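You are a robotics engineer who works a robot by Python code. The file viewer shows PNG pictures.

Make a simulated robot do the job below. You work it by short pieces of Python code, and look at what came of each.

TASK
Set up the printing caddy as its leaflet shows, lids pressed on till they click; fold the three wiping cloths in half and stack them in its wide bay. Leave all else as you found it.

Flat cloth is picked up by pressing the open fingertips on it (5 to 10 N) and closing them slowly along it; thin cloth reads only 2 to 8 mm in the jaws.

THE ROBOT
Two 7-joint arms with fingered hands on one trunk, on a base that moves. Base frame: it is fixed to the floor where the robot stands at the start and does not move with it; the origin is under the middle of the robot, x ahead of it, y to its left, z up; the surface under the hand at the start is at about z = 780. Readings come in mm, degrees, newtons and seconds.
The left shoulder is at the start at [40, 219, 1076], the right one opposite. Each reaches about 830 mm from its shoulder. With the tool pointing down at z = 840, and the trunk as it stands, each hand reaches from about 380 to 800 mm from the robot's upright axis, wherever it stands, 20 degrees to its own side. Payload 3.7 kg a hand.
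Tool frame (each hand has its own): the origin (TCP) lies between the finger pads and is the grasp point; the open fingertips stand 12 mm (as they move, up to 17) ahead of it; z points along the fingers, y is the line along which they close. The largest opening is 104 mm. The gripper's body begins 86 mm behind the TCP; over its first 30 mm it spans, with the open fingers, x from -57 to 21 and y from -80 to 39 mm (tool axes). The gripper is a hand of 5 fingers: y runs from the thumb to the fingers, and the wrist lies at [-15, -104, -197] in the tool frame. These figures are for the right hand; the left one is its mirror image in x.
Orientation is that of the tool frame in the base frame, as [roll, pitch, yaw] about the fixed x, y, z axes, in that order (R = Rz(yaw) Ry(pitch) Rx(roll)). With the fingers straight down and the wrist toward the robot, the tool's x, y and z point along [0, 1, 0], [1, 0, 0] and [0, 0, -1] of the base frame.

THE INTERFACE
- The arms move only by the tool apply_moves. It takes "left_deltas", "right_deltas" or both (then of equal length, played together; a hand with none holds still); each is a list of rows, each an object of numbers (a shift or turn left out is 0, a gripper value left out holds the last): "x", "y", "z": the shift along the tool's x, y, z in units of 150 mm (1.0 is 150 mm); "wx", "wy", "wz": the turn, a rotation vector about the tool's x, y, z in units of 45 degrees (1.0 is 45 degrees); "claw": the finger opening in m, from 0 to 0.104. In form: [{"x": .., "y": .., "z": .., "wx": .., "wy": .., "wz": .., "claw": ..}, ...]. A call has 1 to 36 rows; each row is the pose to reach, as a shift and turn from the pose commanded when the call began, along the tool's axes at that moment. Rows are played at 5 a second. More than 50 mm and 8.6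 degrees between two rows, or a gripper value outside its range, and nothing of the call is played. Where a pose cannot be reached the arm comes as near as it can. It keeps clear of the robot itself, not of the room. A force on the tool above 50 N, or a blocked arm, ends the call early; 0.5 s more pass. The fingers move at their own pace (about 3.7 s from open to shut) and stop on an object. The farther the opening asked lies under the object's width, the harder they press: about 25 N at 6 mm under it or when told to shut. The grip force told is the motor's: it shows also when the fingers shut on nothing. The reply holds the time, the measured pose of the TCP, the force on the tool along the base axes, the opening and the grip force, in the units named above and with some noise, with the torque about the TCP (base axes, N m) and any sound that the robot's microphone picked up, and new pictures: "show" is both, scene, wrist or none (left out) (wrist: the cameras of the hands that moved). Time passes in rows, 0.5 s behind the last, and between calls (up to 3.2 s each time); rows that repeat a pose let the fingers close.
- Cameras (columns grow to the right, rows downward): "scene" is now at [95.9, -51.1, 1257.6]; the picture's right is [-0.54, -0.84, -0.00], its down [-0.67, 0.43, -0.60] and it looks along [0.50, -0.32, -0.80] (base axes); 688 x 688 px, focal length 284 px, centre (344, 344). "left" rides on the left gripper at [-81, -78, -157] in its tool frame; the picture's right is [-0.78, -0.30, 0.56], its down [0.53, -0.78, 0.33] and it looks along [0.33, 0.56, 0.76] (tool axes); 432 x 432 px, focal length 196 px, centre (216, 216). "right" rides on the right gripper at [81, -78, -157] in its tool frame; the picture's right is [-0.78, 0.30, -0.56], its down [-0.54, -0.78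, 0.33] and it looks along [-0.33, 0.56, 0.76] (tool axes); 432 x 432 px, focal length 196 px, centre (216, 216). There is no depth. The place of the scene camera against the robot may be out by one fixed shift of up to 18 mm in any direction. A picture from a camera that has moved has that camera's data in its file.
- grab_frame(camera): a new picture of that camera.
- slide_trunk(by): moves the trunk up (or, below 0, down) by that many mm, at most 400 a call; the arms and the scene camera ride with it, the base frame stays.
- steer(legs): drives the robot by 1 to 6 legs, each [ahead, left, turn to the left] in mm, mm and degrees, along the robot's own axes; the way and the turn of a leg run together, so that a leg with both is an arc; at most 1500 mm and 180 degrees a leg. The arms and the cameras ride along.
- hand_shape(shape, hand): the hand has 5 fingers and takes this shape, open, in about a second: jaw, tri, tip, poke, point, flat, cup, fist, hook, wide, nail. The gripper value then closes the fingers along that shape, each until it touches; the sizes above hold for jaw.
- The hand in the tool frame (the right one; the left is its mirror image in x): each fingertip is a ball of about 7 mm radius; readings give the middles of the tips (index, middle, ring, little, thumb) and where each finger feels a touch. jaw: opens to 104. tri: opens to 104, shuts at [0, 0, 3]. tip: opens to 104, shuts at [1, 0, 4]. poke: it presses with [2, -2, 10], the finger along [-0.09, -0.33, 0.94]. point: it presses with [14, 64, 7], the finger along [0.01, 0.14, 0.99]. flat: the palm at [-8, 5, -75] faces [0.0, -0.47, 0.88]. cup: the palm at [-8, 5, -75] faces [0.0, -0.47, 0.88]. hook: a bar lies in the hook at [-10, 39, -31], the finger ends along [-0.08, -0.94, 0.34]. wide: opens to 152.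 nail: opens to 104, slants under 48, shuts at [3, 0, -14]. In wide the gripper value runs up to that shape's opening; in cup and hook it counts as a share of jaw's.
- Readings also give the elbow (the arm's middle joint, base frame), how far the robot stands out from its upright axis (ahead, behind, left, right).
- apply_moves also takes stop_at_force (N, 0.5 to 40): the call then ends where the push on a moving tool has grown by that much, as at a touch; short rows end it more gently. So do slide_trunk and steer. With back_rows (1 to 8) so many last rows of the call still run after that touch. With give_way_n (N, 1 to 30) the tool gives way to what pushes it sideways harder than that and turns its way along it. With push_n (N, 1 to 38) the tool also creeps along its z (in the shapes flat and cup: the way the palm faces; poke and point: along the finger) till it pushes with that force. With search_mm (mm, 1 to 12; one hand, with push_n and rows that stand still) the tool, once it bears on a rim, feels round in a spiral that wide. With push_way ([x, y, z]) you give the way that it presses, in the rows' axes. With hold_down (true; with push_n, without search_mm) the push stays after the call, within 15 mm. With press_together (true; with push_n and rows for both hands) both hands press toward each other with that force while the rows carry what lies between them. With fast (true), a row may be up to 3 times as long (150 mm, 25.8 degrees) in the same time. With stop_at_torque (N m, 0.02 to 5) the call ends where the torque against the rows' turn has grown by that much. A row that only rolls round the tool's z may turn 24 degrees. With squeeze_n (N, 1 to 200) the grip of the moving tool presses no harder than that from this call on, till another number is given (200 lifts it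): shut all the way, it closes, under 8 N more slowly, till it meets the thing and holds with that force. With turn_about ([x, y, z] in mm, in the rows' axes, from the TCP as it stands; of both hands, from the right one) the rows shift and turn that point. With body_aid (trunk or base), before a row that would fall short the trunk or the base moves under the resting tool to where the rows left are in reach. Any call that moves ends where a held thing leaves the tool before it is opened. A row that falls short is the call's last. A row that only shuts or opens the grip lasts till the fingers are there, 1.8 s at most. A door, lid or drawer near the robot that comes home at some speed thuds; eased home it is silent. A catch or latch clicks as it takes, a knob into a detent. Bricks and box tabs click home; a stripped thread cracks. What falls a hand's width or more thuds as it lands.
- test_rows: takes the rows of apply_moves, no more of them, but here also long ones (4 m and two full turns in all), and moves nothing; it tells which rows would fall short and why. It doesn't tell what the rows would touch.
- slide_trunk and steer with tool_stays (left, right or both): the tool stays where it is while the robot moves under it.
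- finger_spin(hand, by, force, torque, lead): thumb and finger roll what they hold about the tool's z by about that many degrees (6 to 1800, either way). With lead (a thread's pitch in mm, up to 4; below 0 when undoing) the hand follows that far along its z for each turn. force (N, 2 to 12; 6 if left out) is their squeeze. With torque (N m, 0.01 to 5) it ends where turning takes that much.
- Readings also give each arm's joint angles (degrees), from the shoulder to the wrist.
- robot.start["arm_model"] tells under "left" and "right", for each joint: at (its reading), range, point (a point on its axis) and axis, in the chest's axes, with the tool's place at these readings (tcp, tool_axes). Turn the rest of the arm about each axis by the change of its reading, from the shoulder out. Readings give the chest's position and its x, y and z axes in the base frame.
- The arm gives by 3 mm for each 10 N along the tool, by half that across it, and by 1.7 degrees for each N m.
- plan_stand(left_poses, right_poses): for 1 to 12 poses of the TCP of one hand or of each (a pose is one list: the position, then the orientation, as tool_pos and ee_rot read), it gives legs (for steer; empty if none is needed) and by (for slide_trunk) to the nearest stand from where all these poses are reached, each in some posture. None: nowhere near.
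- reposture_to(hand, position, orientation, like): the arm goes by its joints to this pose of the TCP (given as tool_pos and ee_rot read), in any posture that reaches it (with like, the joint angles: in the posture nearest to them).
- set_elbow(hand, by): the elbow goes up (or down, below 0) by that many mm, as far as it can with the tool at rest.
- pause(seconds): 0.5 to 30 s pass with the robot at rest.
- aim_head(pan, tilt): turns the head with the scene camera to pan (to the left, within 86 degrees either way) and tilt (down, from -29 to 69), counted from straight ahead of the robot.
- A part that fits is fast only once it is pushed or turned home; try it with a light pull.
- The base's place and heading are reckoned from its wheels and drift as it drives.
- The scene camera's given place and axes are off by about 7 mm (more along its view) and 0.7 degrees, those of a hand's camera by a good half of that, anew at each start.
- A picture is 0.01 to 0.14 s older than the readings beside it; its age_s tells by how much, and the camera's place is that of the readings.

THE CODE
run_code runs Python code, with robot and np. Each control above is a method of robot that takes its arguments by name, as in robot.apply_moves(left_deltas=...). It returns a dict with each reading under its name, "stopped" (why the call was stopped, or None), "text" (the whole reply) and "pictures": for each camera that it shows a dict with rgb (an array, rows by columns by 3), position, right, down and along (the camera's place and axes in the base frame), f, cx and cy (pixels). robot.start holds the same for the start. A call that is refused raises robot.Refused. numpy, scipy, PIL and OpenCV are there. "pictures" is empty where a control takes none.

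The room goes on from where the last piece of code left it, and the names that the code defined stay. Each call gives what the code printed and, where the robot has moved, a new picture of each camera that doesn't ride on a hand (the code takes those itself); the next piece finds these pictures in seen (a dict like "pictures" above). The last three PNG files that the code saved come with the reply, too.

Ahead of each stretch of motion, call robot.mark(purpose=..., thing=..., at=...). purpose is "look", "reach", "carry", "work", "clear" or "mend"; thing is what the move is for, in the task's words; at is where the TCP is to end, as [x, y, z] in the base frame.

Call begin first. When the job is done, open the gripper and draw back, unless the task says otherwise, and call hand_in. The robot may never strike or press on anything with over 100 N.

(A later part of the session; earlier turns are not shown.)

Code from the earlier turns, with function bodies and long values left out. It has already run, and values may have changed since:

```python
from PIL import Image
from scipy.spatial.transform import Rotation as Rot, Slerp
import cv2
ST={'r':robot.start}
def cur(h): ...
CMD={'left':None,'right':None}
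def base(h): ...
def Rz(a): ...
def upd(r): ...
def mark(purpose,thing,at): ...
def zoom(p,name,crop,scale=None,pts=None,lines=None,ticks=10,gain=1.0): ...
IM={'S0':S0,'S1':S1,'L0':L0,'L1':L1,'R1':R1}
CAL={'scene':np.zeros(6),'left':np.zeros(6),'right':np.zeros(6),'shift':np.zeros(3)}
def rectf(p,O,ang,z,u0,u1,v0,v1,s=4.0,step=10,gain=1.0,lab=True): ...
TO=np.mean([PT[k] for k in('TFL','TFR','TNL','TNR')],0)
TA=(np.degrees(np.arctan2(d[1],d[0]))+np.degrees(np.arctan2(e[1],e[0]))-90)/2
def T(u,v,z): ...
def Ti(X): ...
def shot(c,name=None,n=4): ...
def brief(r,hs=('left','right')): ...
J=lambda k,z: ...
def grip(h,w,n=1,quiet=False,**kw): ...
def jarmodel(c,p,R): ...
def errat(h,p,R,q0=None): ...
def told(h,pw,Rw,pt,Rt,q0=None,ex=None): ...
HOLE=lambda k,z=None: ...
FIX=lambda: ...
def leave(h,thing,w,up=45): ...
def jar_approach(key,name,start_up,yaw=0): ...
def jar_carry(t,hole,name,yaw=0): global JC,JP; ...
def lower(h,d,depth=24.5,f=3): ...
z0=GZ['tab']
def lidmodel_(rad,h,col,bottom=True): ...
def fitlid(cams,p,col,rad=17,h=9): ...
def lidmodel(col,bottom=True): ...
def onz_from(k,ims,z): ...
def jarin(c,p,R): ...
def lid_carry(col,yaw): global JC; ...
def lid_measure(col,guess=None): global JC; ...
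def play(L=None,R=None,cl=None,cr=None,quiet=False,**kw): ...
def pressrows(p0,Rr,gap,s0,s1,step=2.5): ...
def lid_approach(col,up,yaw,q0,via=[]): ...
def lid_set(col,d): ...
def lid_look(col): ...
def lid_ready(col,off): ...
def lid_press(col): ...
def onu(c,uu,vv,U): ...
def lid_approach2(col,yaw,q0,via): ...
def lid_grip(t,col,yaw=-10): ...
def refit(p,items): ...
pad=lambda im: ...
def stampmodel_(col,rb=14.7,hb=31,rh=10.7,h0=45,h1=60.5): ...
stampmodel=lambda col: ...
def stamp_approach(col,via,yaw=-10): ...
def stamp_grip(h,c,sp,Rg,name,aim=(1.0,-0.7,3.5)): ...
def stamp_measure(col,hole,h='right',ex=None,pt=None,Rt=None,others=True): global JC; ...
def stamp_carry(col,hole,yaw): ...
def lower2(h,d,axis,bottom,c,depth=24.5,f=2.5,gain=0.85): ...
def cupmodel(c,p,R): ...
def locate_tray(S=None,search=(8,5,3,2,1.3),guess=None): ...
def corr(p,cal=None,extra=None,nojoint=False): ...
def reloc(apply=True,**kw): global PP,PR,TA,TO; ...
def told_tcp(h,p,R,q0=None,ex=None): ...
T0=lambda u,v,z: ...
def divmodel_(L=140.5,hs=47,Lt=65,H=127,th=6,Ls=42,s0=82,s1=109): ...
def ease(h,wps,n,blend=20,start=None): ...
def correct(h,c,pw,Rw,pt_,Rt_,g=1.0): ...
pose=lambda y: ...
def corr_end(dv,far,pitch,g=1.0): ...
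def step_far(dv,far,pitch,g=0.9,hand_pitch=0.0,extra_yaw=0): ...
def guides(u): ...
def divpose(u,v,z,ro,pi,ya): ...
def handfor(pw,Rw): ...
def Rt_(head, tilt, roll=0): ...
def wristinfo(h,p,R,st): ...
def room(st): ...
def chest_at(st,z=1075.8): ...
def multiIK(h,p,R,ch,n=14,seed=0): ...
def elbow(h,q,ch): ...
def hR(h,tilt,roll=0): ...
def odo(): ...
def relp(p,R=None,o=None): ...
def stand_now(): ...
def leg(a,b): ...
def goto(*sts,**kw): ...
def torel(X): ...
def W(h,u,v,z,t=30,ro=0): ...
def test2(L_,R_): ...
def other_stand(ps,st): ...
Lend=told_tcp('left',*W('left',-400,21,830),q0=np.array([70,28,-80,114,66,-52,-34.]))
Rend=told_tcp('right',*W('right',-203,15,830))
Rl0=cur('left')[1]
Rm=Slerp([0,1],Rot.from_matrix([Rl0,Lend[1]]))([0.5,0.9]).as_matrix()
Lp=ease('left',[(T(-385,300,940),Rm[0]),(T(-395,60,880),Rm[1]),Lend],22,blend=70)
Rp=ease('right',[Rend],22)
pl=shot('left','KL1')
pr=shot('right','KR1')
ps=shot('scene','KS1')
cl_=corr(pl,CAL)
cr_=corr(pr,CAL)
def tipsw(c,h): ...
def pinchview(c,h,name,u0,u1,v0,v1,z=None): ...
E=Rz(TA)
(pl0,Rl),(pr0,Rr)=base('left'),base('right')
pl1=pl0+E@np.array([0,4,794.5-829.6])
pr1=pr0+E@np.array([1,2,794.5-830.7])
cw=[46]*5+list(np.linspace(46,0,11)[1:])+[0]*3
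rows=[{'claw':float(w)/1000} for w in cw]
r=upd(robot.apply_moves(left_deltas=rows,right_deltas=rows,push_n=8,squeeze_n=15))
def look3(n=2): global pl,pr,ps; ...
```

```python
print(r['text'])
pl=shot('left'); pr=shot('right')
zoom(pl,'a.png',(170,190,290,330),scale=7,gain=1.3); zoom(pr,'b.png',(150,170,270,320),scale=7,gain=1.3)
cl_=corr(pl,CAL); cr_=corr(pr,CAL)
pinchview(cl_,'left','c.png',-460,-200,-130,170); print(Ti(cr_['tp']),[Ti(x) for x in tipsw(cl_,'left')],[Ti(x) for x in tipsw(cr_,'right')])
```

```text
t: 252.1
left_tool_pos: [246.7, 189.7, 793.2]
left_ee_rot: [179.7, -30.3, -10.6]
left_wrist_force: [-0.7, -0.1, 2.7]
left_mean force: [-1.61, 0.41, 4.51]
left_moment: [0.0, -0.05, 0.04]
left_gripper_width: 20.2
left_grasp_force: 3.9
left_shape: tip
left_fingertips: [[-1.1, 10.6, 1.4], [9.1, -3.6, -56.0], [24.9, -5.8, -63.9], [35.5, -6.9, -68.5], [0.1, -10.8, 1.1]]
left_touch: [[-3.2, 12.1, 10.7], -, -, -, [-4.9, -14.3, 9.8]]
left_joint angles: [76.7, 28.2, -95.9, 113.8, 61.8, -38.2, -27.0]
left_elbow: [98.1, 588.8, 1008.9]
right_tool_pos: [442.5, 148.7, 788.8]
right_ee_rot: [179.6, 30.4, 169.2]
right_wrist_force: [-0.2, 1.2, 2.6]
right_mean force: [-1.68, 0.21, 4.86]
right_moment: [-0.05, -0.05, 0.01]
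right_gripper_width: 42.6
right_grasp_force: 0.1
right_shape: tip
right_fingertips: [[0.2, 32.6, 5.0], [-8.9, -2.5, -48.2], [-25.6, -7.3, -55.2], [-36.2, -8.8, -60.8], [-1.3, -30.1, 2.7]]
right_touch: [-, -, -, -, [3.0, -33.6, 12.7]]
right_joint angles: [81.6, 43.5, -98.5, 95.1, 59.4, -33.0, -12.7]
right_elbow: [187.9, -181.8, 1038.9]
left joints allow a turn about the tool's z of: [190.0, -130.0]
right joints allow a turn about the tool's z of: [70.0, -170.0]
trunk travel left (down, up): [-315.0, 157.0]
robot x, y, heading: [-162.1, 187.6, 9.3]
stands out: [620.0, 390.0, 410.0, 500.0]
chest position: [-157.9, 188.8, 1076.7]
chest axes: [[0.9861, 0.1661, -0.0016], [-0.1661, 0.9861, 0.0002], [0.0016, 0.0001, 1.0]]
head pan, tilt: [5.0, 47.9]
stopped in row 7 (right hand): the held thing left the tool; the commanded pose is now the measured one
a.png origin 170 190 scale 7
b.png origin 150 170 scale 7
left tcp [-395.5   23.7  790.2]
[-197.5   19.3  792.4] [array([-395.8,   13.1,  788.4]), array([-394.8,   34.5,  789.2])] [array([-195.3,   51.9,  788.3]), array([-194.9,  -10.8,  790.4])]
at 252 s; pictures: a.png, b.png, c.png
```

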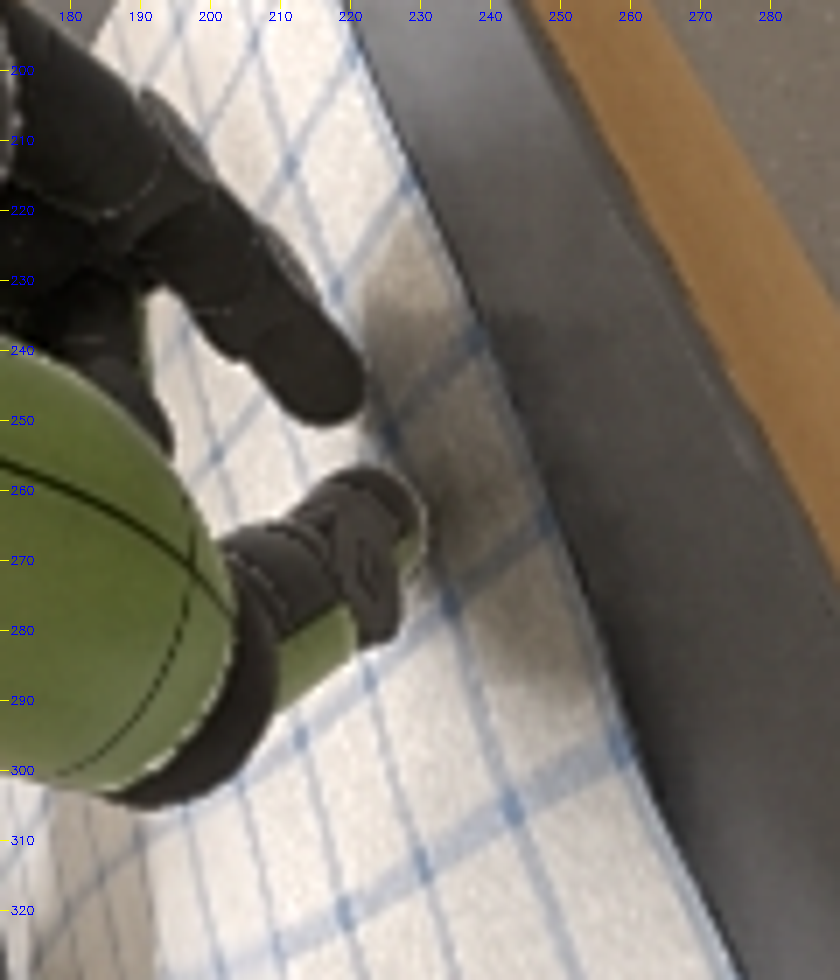

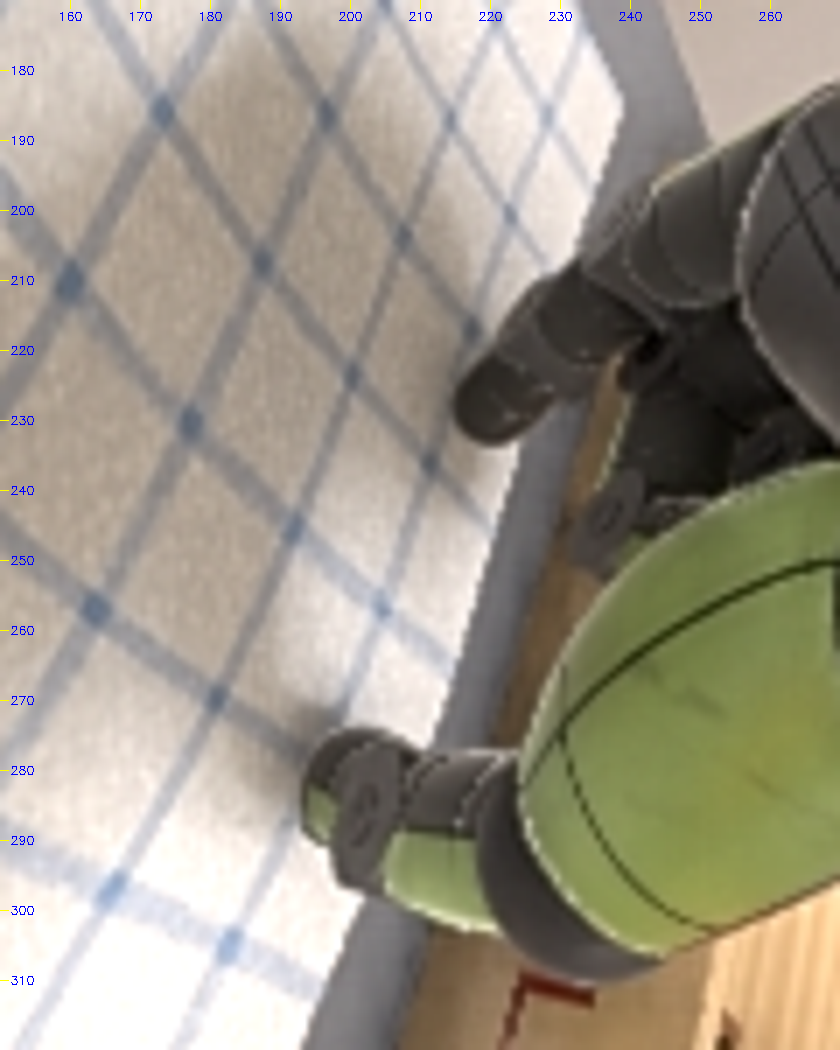

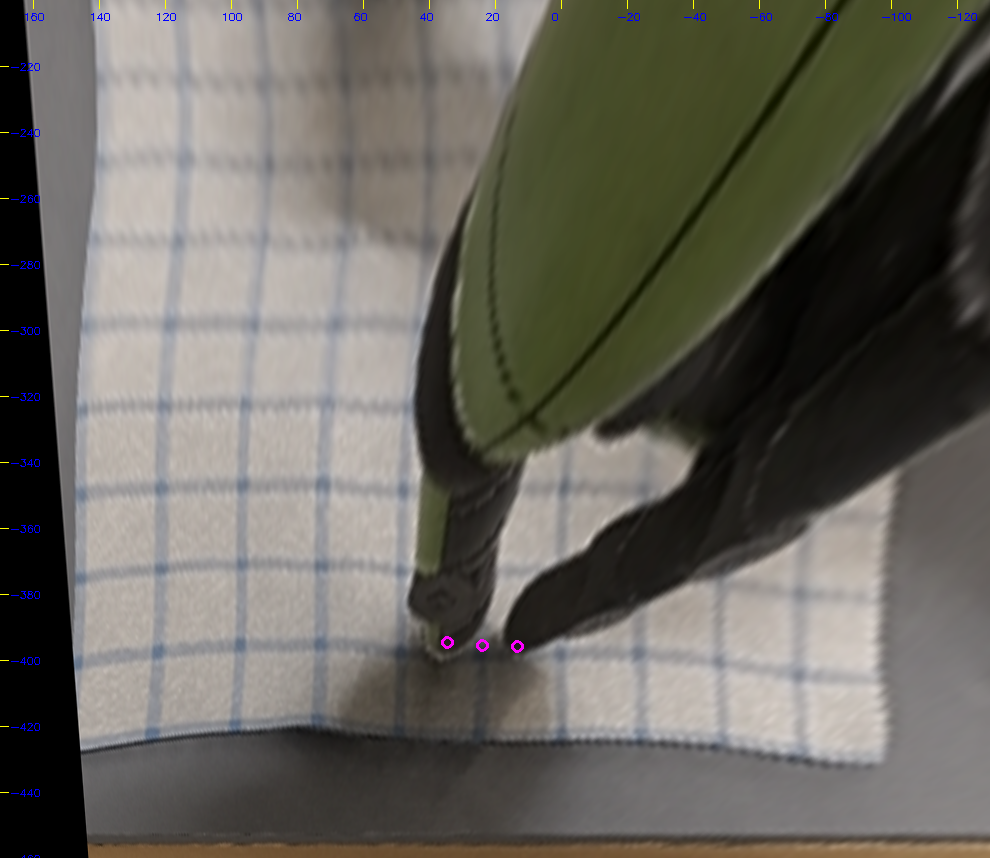

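```python
cA=corr(IM['KL1'],CAL); cB=cl_
a=rectf(cA,TO,TA,z0+2,-445,-350,-110,160,s=5,step=20,gain=1.2); b=rectf(cB,TO,TA,z0+2,-445,-350,-110,160,s=5,step=20,gain=1.2)
Image.fromarray(np.vstack([a,b])).save('a.png')
# near edge profile
import matplotlib; matplotlib.use('Agg')
```

```text
Traceback (most recent call last):
  File "code109", line 5, in <module>
    import matplotlib; matplotlib.use('Agg')
    ^^^^^^^^^^^^^^^^^
ModuleNotFoundError: No module named 'matplotlib'
at 252 s; pictures: a.png
```

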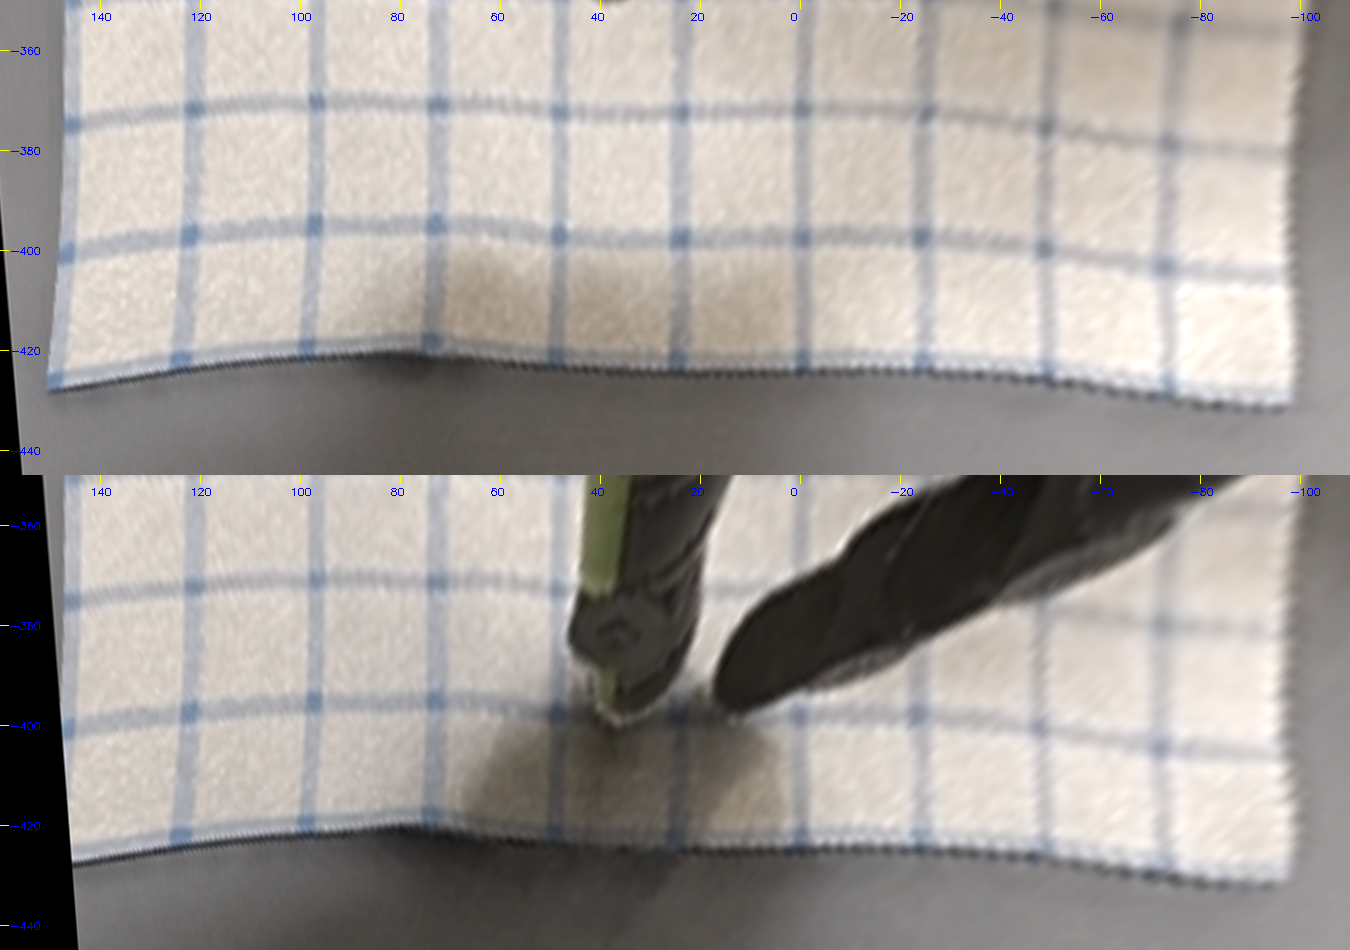

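```python
from scipy.ndimage import gaussian_filter, gaussian_filter1d
def edgeprof(c,u0,u1,v0,v1,sign,s=8):
    im=rectf(c,TO,TA,z0+2,u0,u1,v0,v1,s=s,lab=False).astype(float).mean(2)
    g=gaussian_filter(im,(2,6),order=(1,0))*sign
    i=g.argmax(0); i=np.clip(i,1,g.shape[0]-2); j=np.arange(g.shape[1])
    d=(g[i-1,j]-g[i+1,j])/(2*(g[i-1,j]-2*g[i,j]+g[i+1,j])-1e-9)
    return v1-(j+.5)/s, u1-(i+d+.5)/s
v1_,u1_=edgeprof(cA,-440,-412,-96,148,-1)
cR=corr(IM['KR1'],CAL); v2_,u2_=edgeprof(cR,-186,-160,-104,138,1)
img=np.full((900,1350,3),255,np.uint8)
for vv,uu,off,col in ((v1_,u1_,650,(255,0,0)),(v2_,u2_,230,(0,0,255))):
    pts=np.c_[(155-vv)*5,off-(uu-uu.mean())*35].astype(np.int32); cv2.polylines(img,[pts],False,col,1,cv2.LINE_AA)
for v in range(-100,160,20): cv2.line(img,((155-v)*5,0),((155-v)*5,900),(220,220,220)); cv2.putText(img,str(v),((155-v)*5,15),0,0.5,(0,0,0))
Image.fromarray(img).save('b.png')
```

```text
at 252 s; pictures: b.png
```

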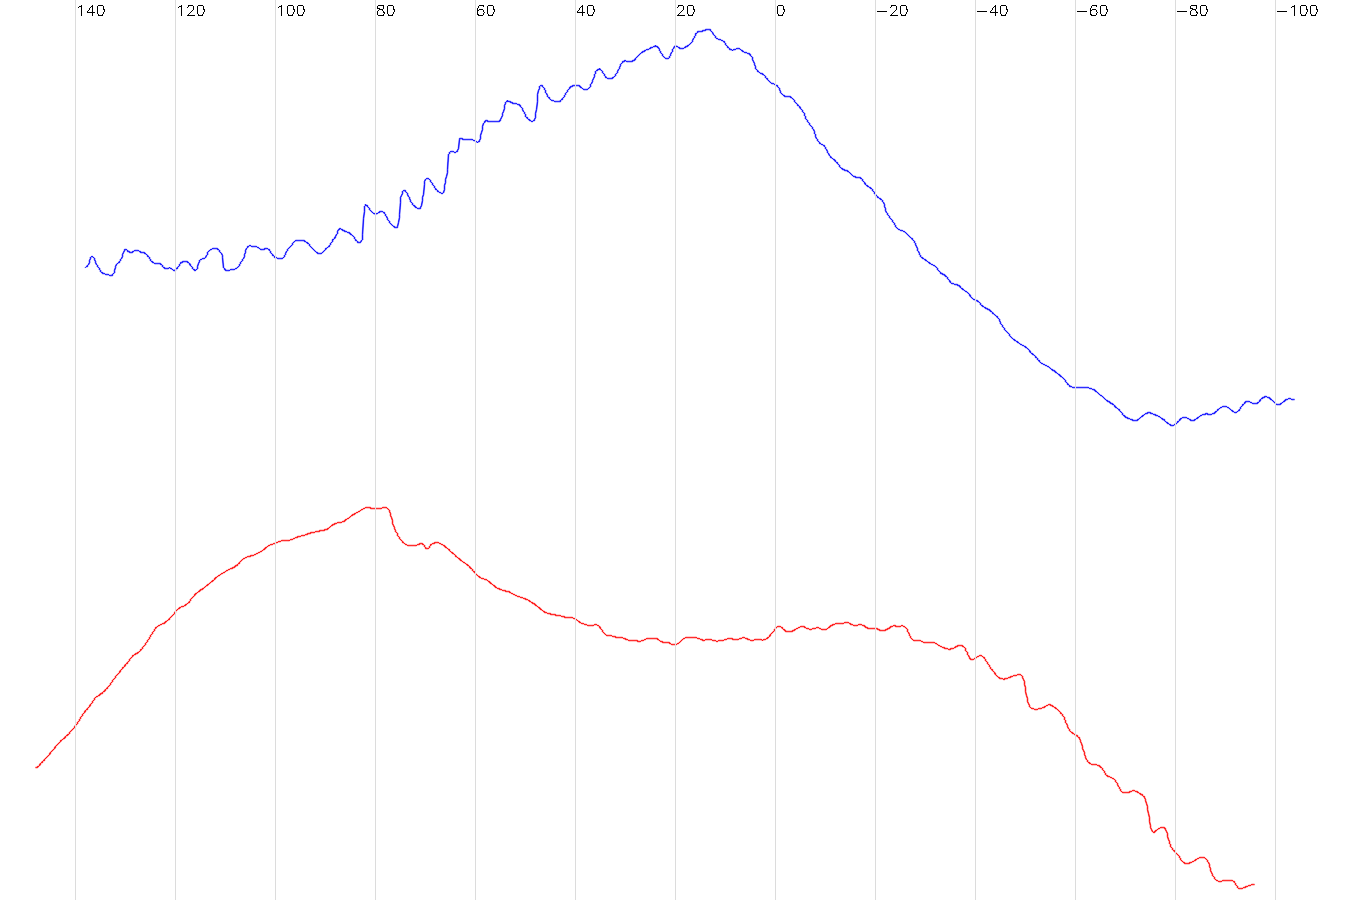

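```python
(pl0,Rl),(pr0,Rr)=base('left'),base('right')
Rl=Lend[1]; Rr=Rend[1]
pl1=pl0+E@np.array([-3,1,2.5]); pr1=pr0+E@np.array([-4,-3,1.5])
mark('mend','white wiping cloth',pr1)
up=np.array([0,0,5.])
Lp=[(pl1+up,Rl)]*14+[(pl1,Rl)]; Rp=[(pr1+up,Rr)]*14+[(pr1,Rr)]
r=play(L=Lp,R=Rp,cl=[20]+[100]*14,cr=[43]+[100]*14)
mark('work','white wiping cloth',pr1)
rows=[{}]*6
r=upd(robot.apply_moves(left_deltas=rows,right_deltas=rows,push_n=8)); brief(r); CMD['left']=CMD['right']=None
for h in ('left','right'): print(r[h+'_fingertips'])
look3()
```

```text
t 256.6 stopped: None
  left [243.7, 191.6, 794.8] [179.8, -30.3, -10.7] F [-0.3, -0.1, -0.1] M [0.01, -0.04, 0.04] w 95.7 gf 0.1 q [77, 29, -96, 115, 61, -39, -26]
  right [437.5, 146.0, 788.7] [-179.7, 30.1, 169.3] F [-0.5, 0.0, 0.4] M [-0.02, -0.06, -0.01] w 95.8 gf 0.2 q [82, 44, -98, 96, 59, -34, -12]
t 258.3 stopped: None
  left [245.8, 190.2, 791.8] [-179.9, -30.4, -10.5] F [-2.6, 0.6, 5.7] M [0.19, -0.06, 0.2] w 102.7 gf 0.1 q [76, 28, -96, 114, 61, -39, -26]
  right [439.9, 145.3, 786.3] [-179.7, 30.2, 169.0] F [-3.1, -1.3, 6.6] M [-0.1, -0.03, -0.07] w 92.6 gf 0.0 q [81, 44, -98, 95, 59, -34, -12]
  > left_mean force: [-2.5, 0.38, 5.27]
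  > right_mean force: [-2.44, -0.53, 4.91]
[[-0.1, 58.4, 2.9], [9.7, -3.6, -46.3], [24.1, -7.1, -55.2], [36.3, -8.3, -62.3], [-0.3, -58.7, 1.4]]
[[0.1, 56.9, 2.9], [-8.8, -3.1, -47.0], [-25.6, -7.3, -55.2], [-36.2, -8.8, -60.8], [-1.5, -58.0, 1.5]]
at 263 s; pictures: scene, a.png, b.png
```

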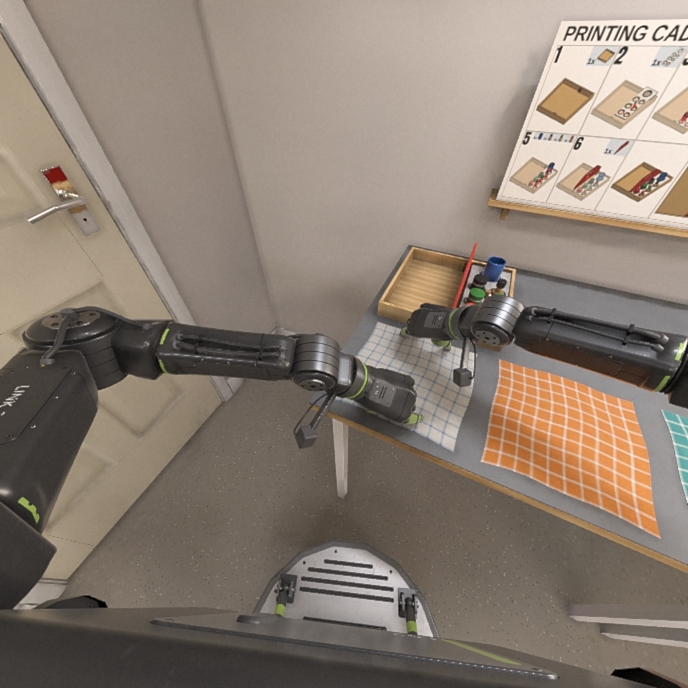

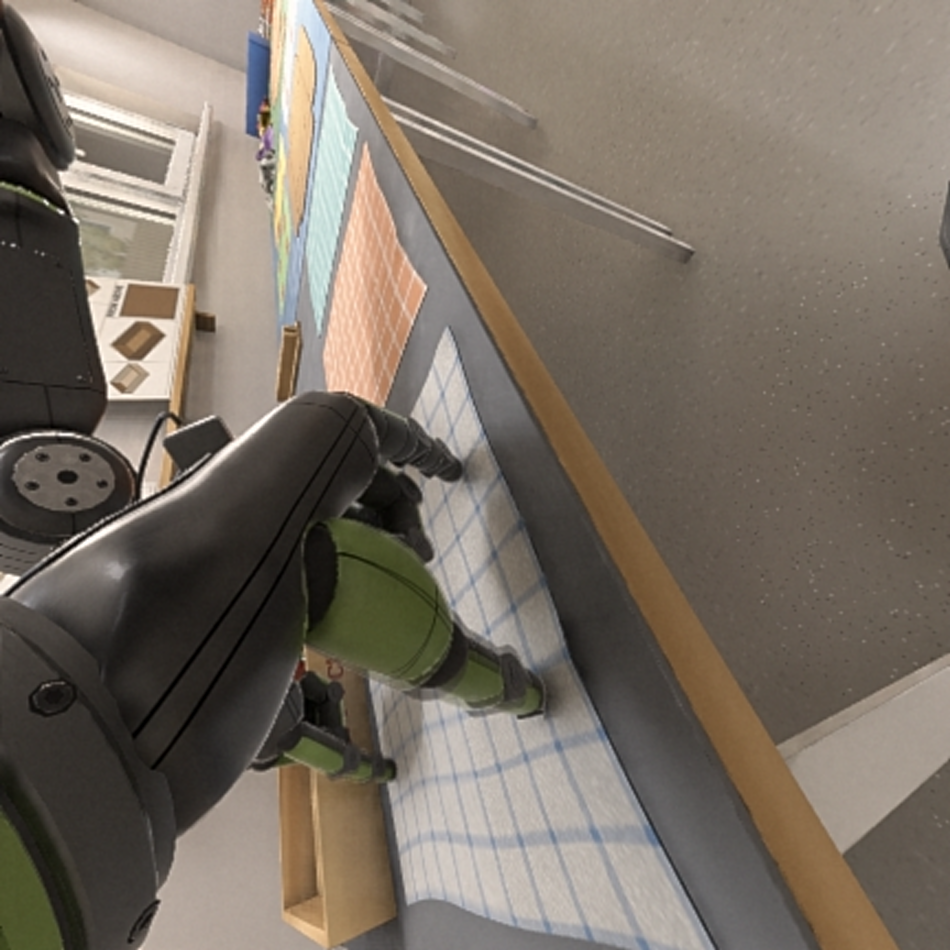

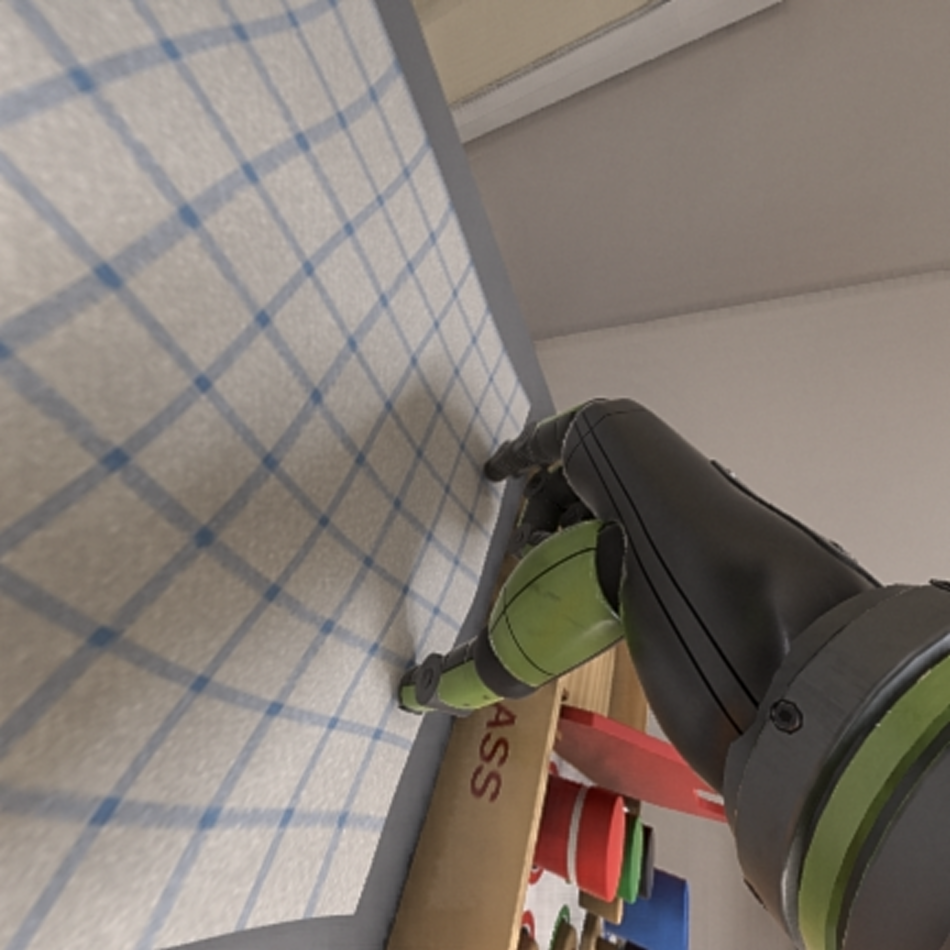

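```python
cw=list(np.linspace(100,0,26)[1:])+[0]*3
rows=[{'claw':float(w)/1000} for w in cw]
r=upd(robot.apply_moves(left_deltas=rows,right_deltas=rows,push_n=8,squeeze_n=15)); brief(r); CMD['left']=CMD['right']=None
for h in ('left','right'): print(r[h+'_fingertips'])
look3()
```

```text
t 283.3 stopped: None
  left [250.2, 186.9, 797.1] [179.1, -31.3, -10.3] F [5.5, -5.6, 14.2] M [-0.2, 0.0, 0.07] w 9.1 gf 15.2 q [76, 28, -95, 114, 61, -38, -27]
  right [441.8, 148.2, 788.3] [179.4, 30.4, 169.0] F [-0.5, 4.3, 8.4] M [0.14, -0.1, 0.01] w 11.2 gf 15.3 q [81, 44, -98, 95, 59, -33, -13]
  > left_mean force: [-0.25, -0.74, 9.37]
  > left_touch: [[-11.2, 6.6, 11.7], -, -, -, -]
  > right_mean force: [-0.55, 0.89, 8.63]
  > right_touch: [[3.8, 11.0, 10.8], -, -, -, -]
[[-7.0, 7.1, 3.2], [8.4, -1.6, -59.3], [24.7, -4.2, -64.5], [36.6, -6.5, -71.0], [-2.4, -6.4, 0.8]]
[[1.8, 10.1, 3.3], [-9.4, -1.9, -59.4], [-25.6, -4.6, -64.8], [-36.5, -5.4, -70.7], [0.3, -5.1, 1.1]]
at 283 s; pictures: scene, a.png, b.png
```

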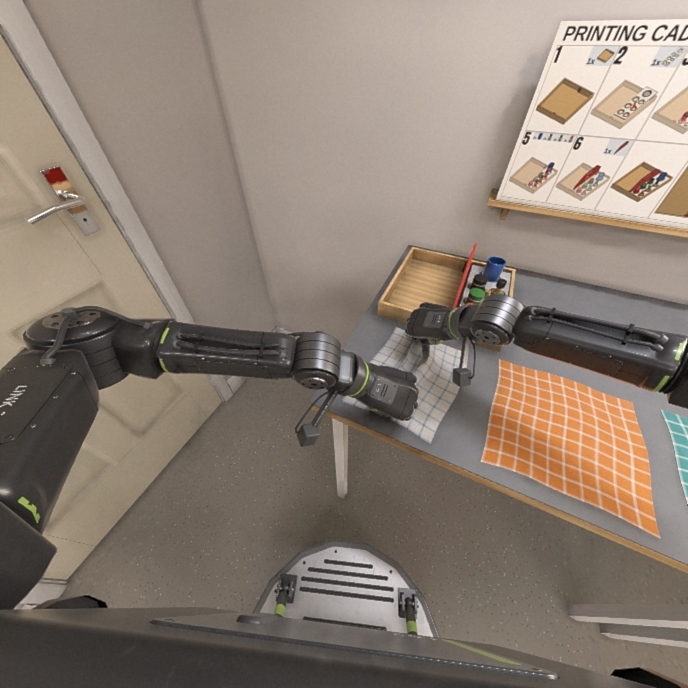

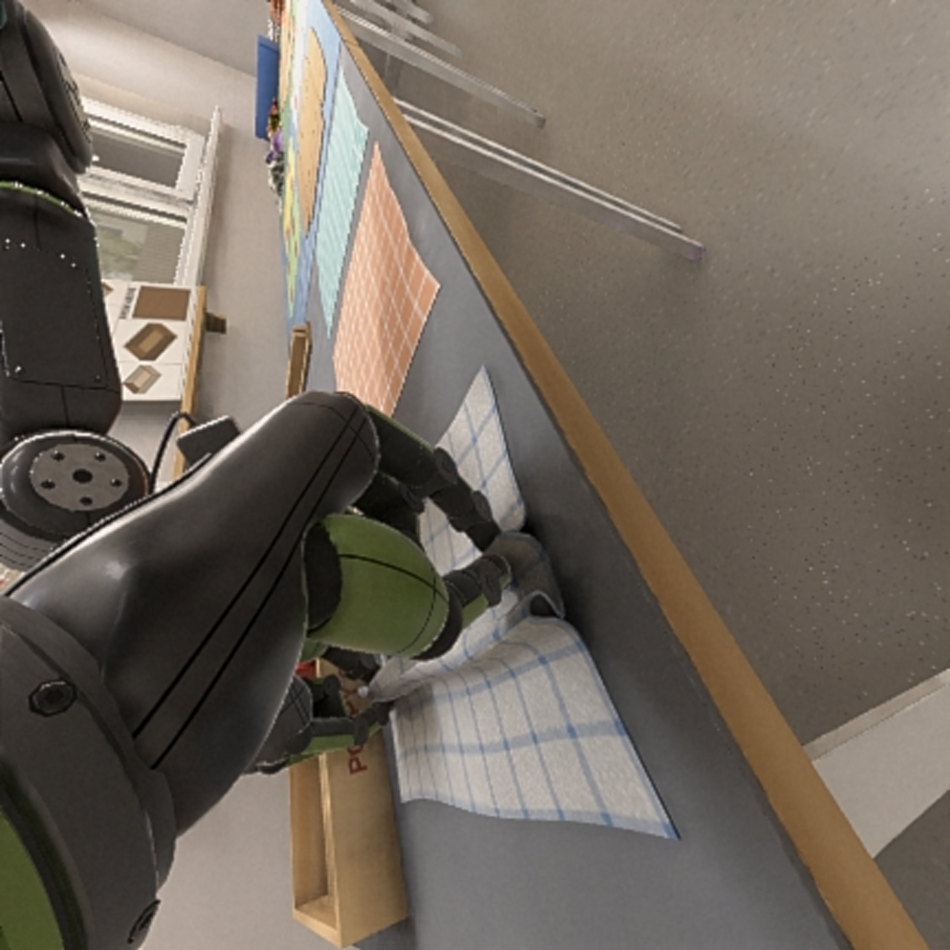

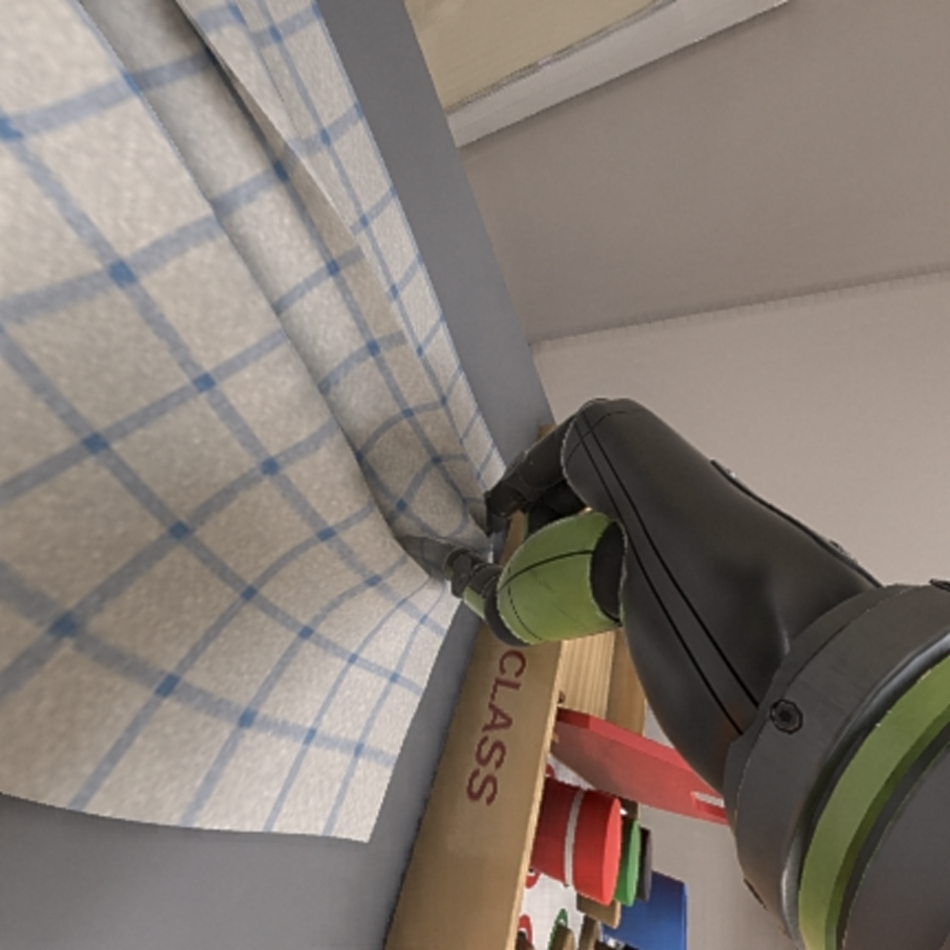

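```python
pl=shot('left'); pr=shot('right'); ps=shot('scene')
zoom(pl,'a.png',(150,200,290,350),scale=6.5,gain=1.5); zoom(pr,'b.png',(100,140,260,310),scale=6,gain=1.5)
cs_=corr(ps,CAL)
Image.fromarray(rectf(cs_,TO,TA,z0+2,-450,-140,-140,170,s=3.3,step=20)).save('c.png')
```

```text
a.png origin 150 200 scale 6.5
b.png origin 100 140 scale 6
at 283 s; pictures: a.png, b.png, c.png
```

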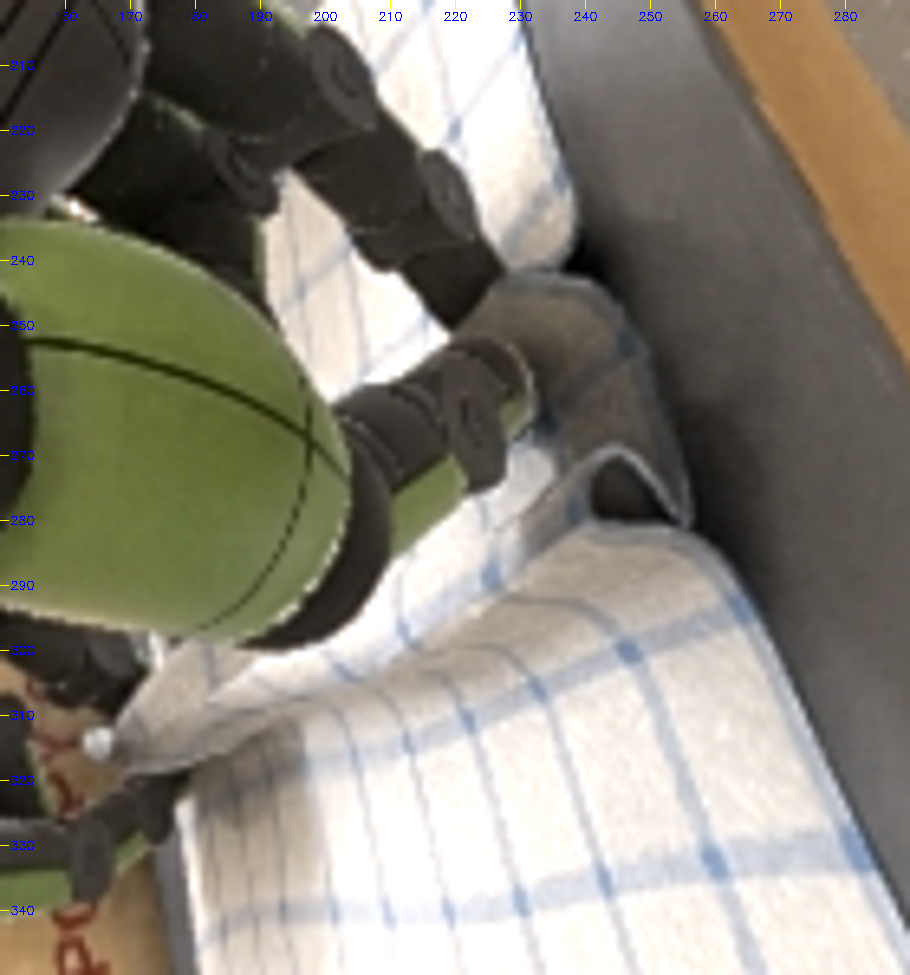

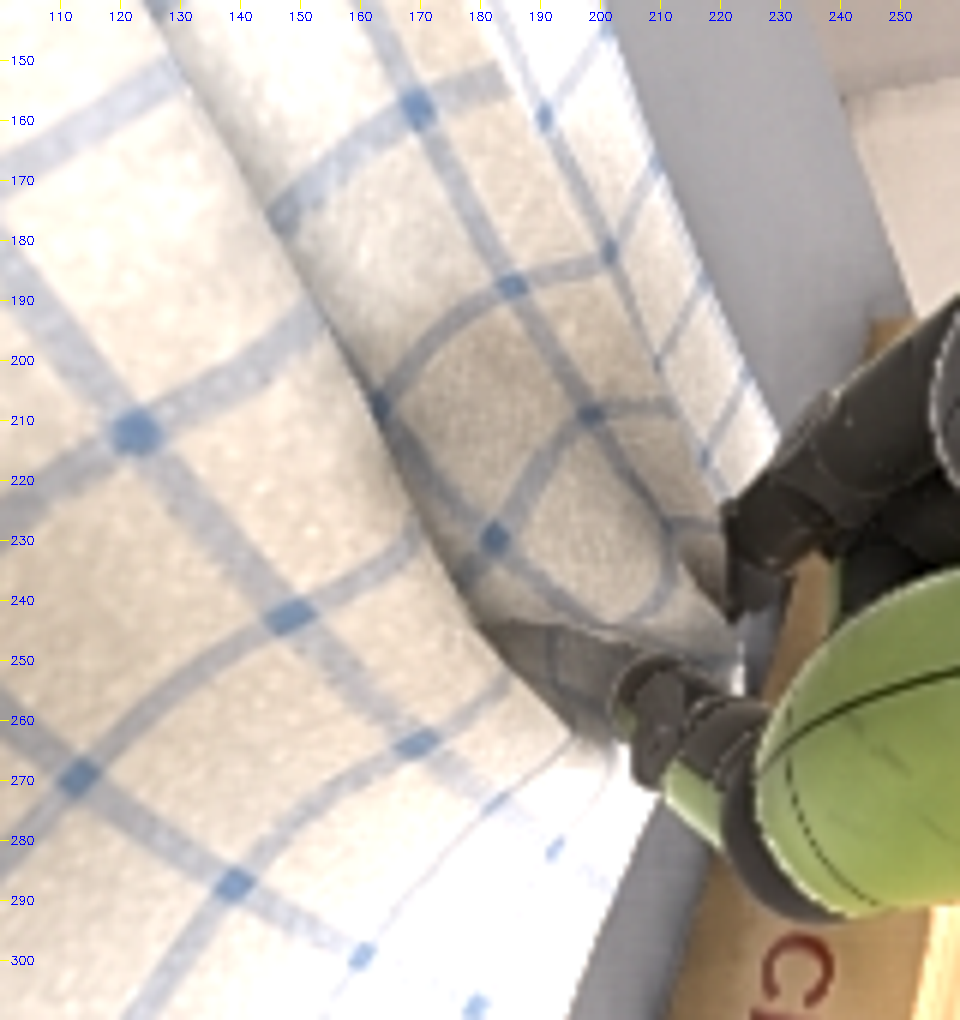

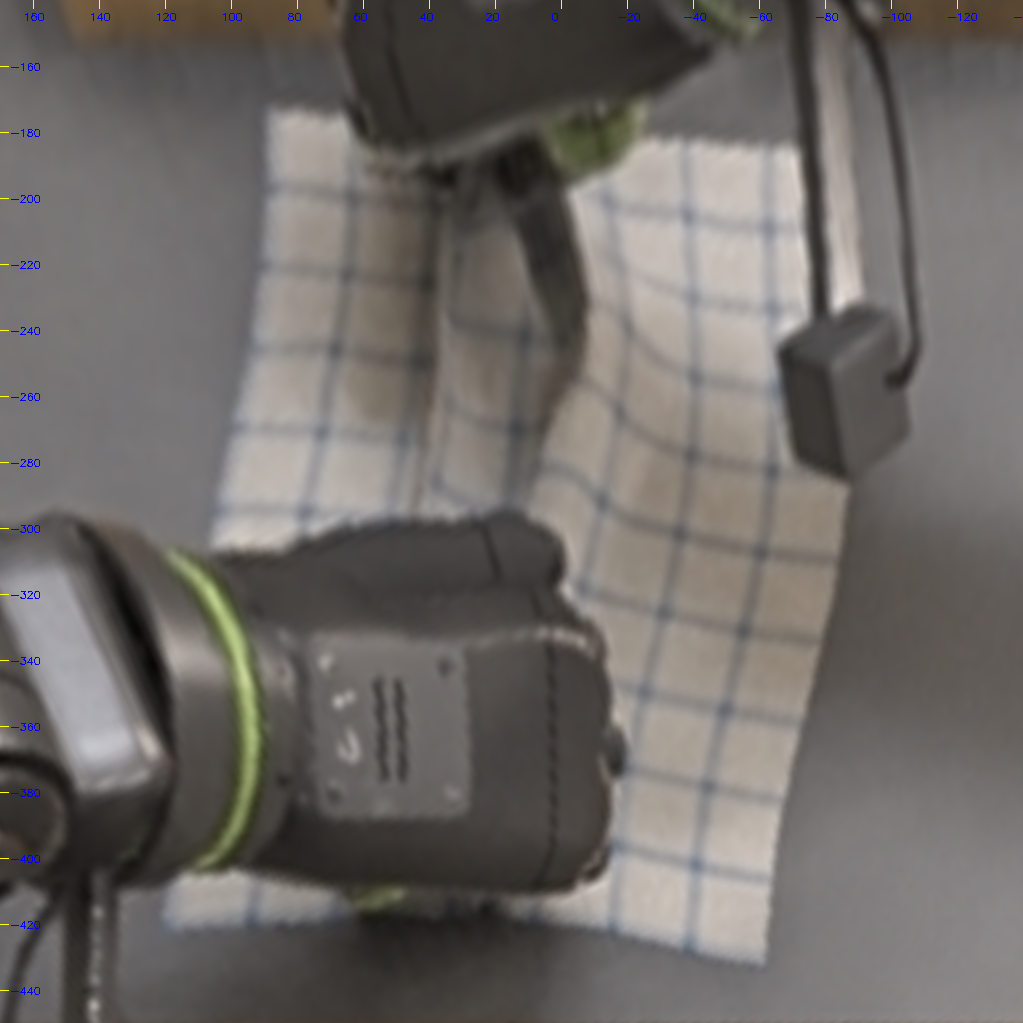

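```python
(pl0,Rl),(pr0,Rr)=base('left'),base('right')
print(Ti(pl0),Ti(pr0))
pl1=pl0+E@np.array([-4,1,0]); pl1[2]=933; pr1=pr0+E@np.array([-2,0,0]); pr1[2]=927
mark('work','white wiping cloth',pr1)
r=play(L=ease('left',[(pl1,Lend[1])],10),R=ease('right',[(pr1,Rend[1])],10))
for h in ('left','right'): print(r[h+'_fingertips'])
look3(); zoom(ps,'c.png',(280,230,520,470),scale=4)
```

```text
[-390.    20.7  797.1] [-194.6   17.4  788.3]
!!  left ended 8.8 mm off
!!  right ended 7.1 mm off
t 285.9 stopped: None
  left [245.2, 190.2, 924.4] [-179.3, -29.4, -10.6] F [0.0, 0.0, -0.1] M [-0.01, -0.02, 0.02] w 8.3 gf 6.4 q [91, 28, -87, 117, 81, -49, -27]
  right [440.8, 146.7, 920.2] [-179.0, 29.7, 169.2] F [-0.3, -0.2, -0.2] M [0.04, -0.07, 0.0] w 11.7 gf 6.8 q [95, 45, -93, 99, 76, -48, -19]
[[-2.7, 6.9, 2.9], [8.6, -1.7, -58.1], [24.7, -4.2, -64.5], [36.6, -6.5, -71.0], [2.7, -7.4, 1.7]]
[[1.4, 9.4, 2.7], [-9.4, -1.9, -59.4], [-25.6, -4.6, -64.8], [-36.5, -5.4, -70.7], [0.4, -6.8, 1.0]]
c.png origin 280 230 scale 4
at 286 s; pictures: scene, a.png, b.png, c.png
```

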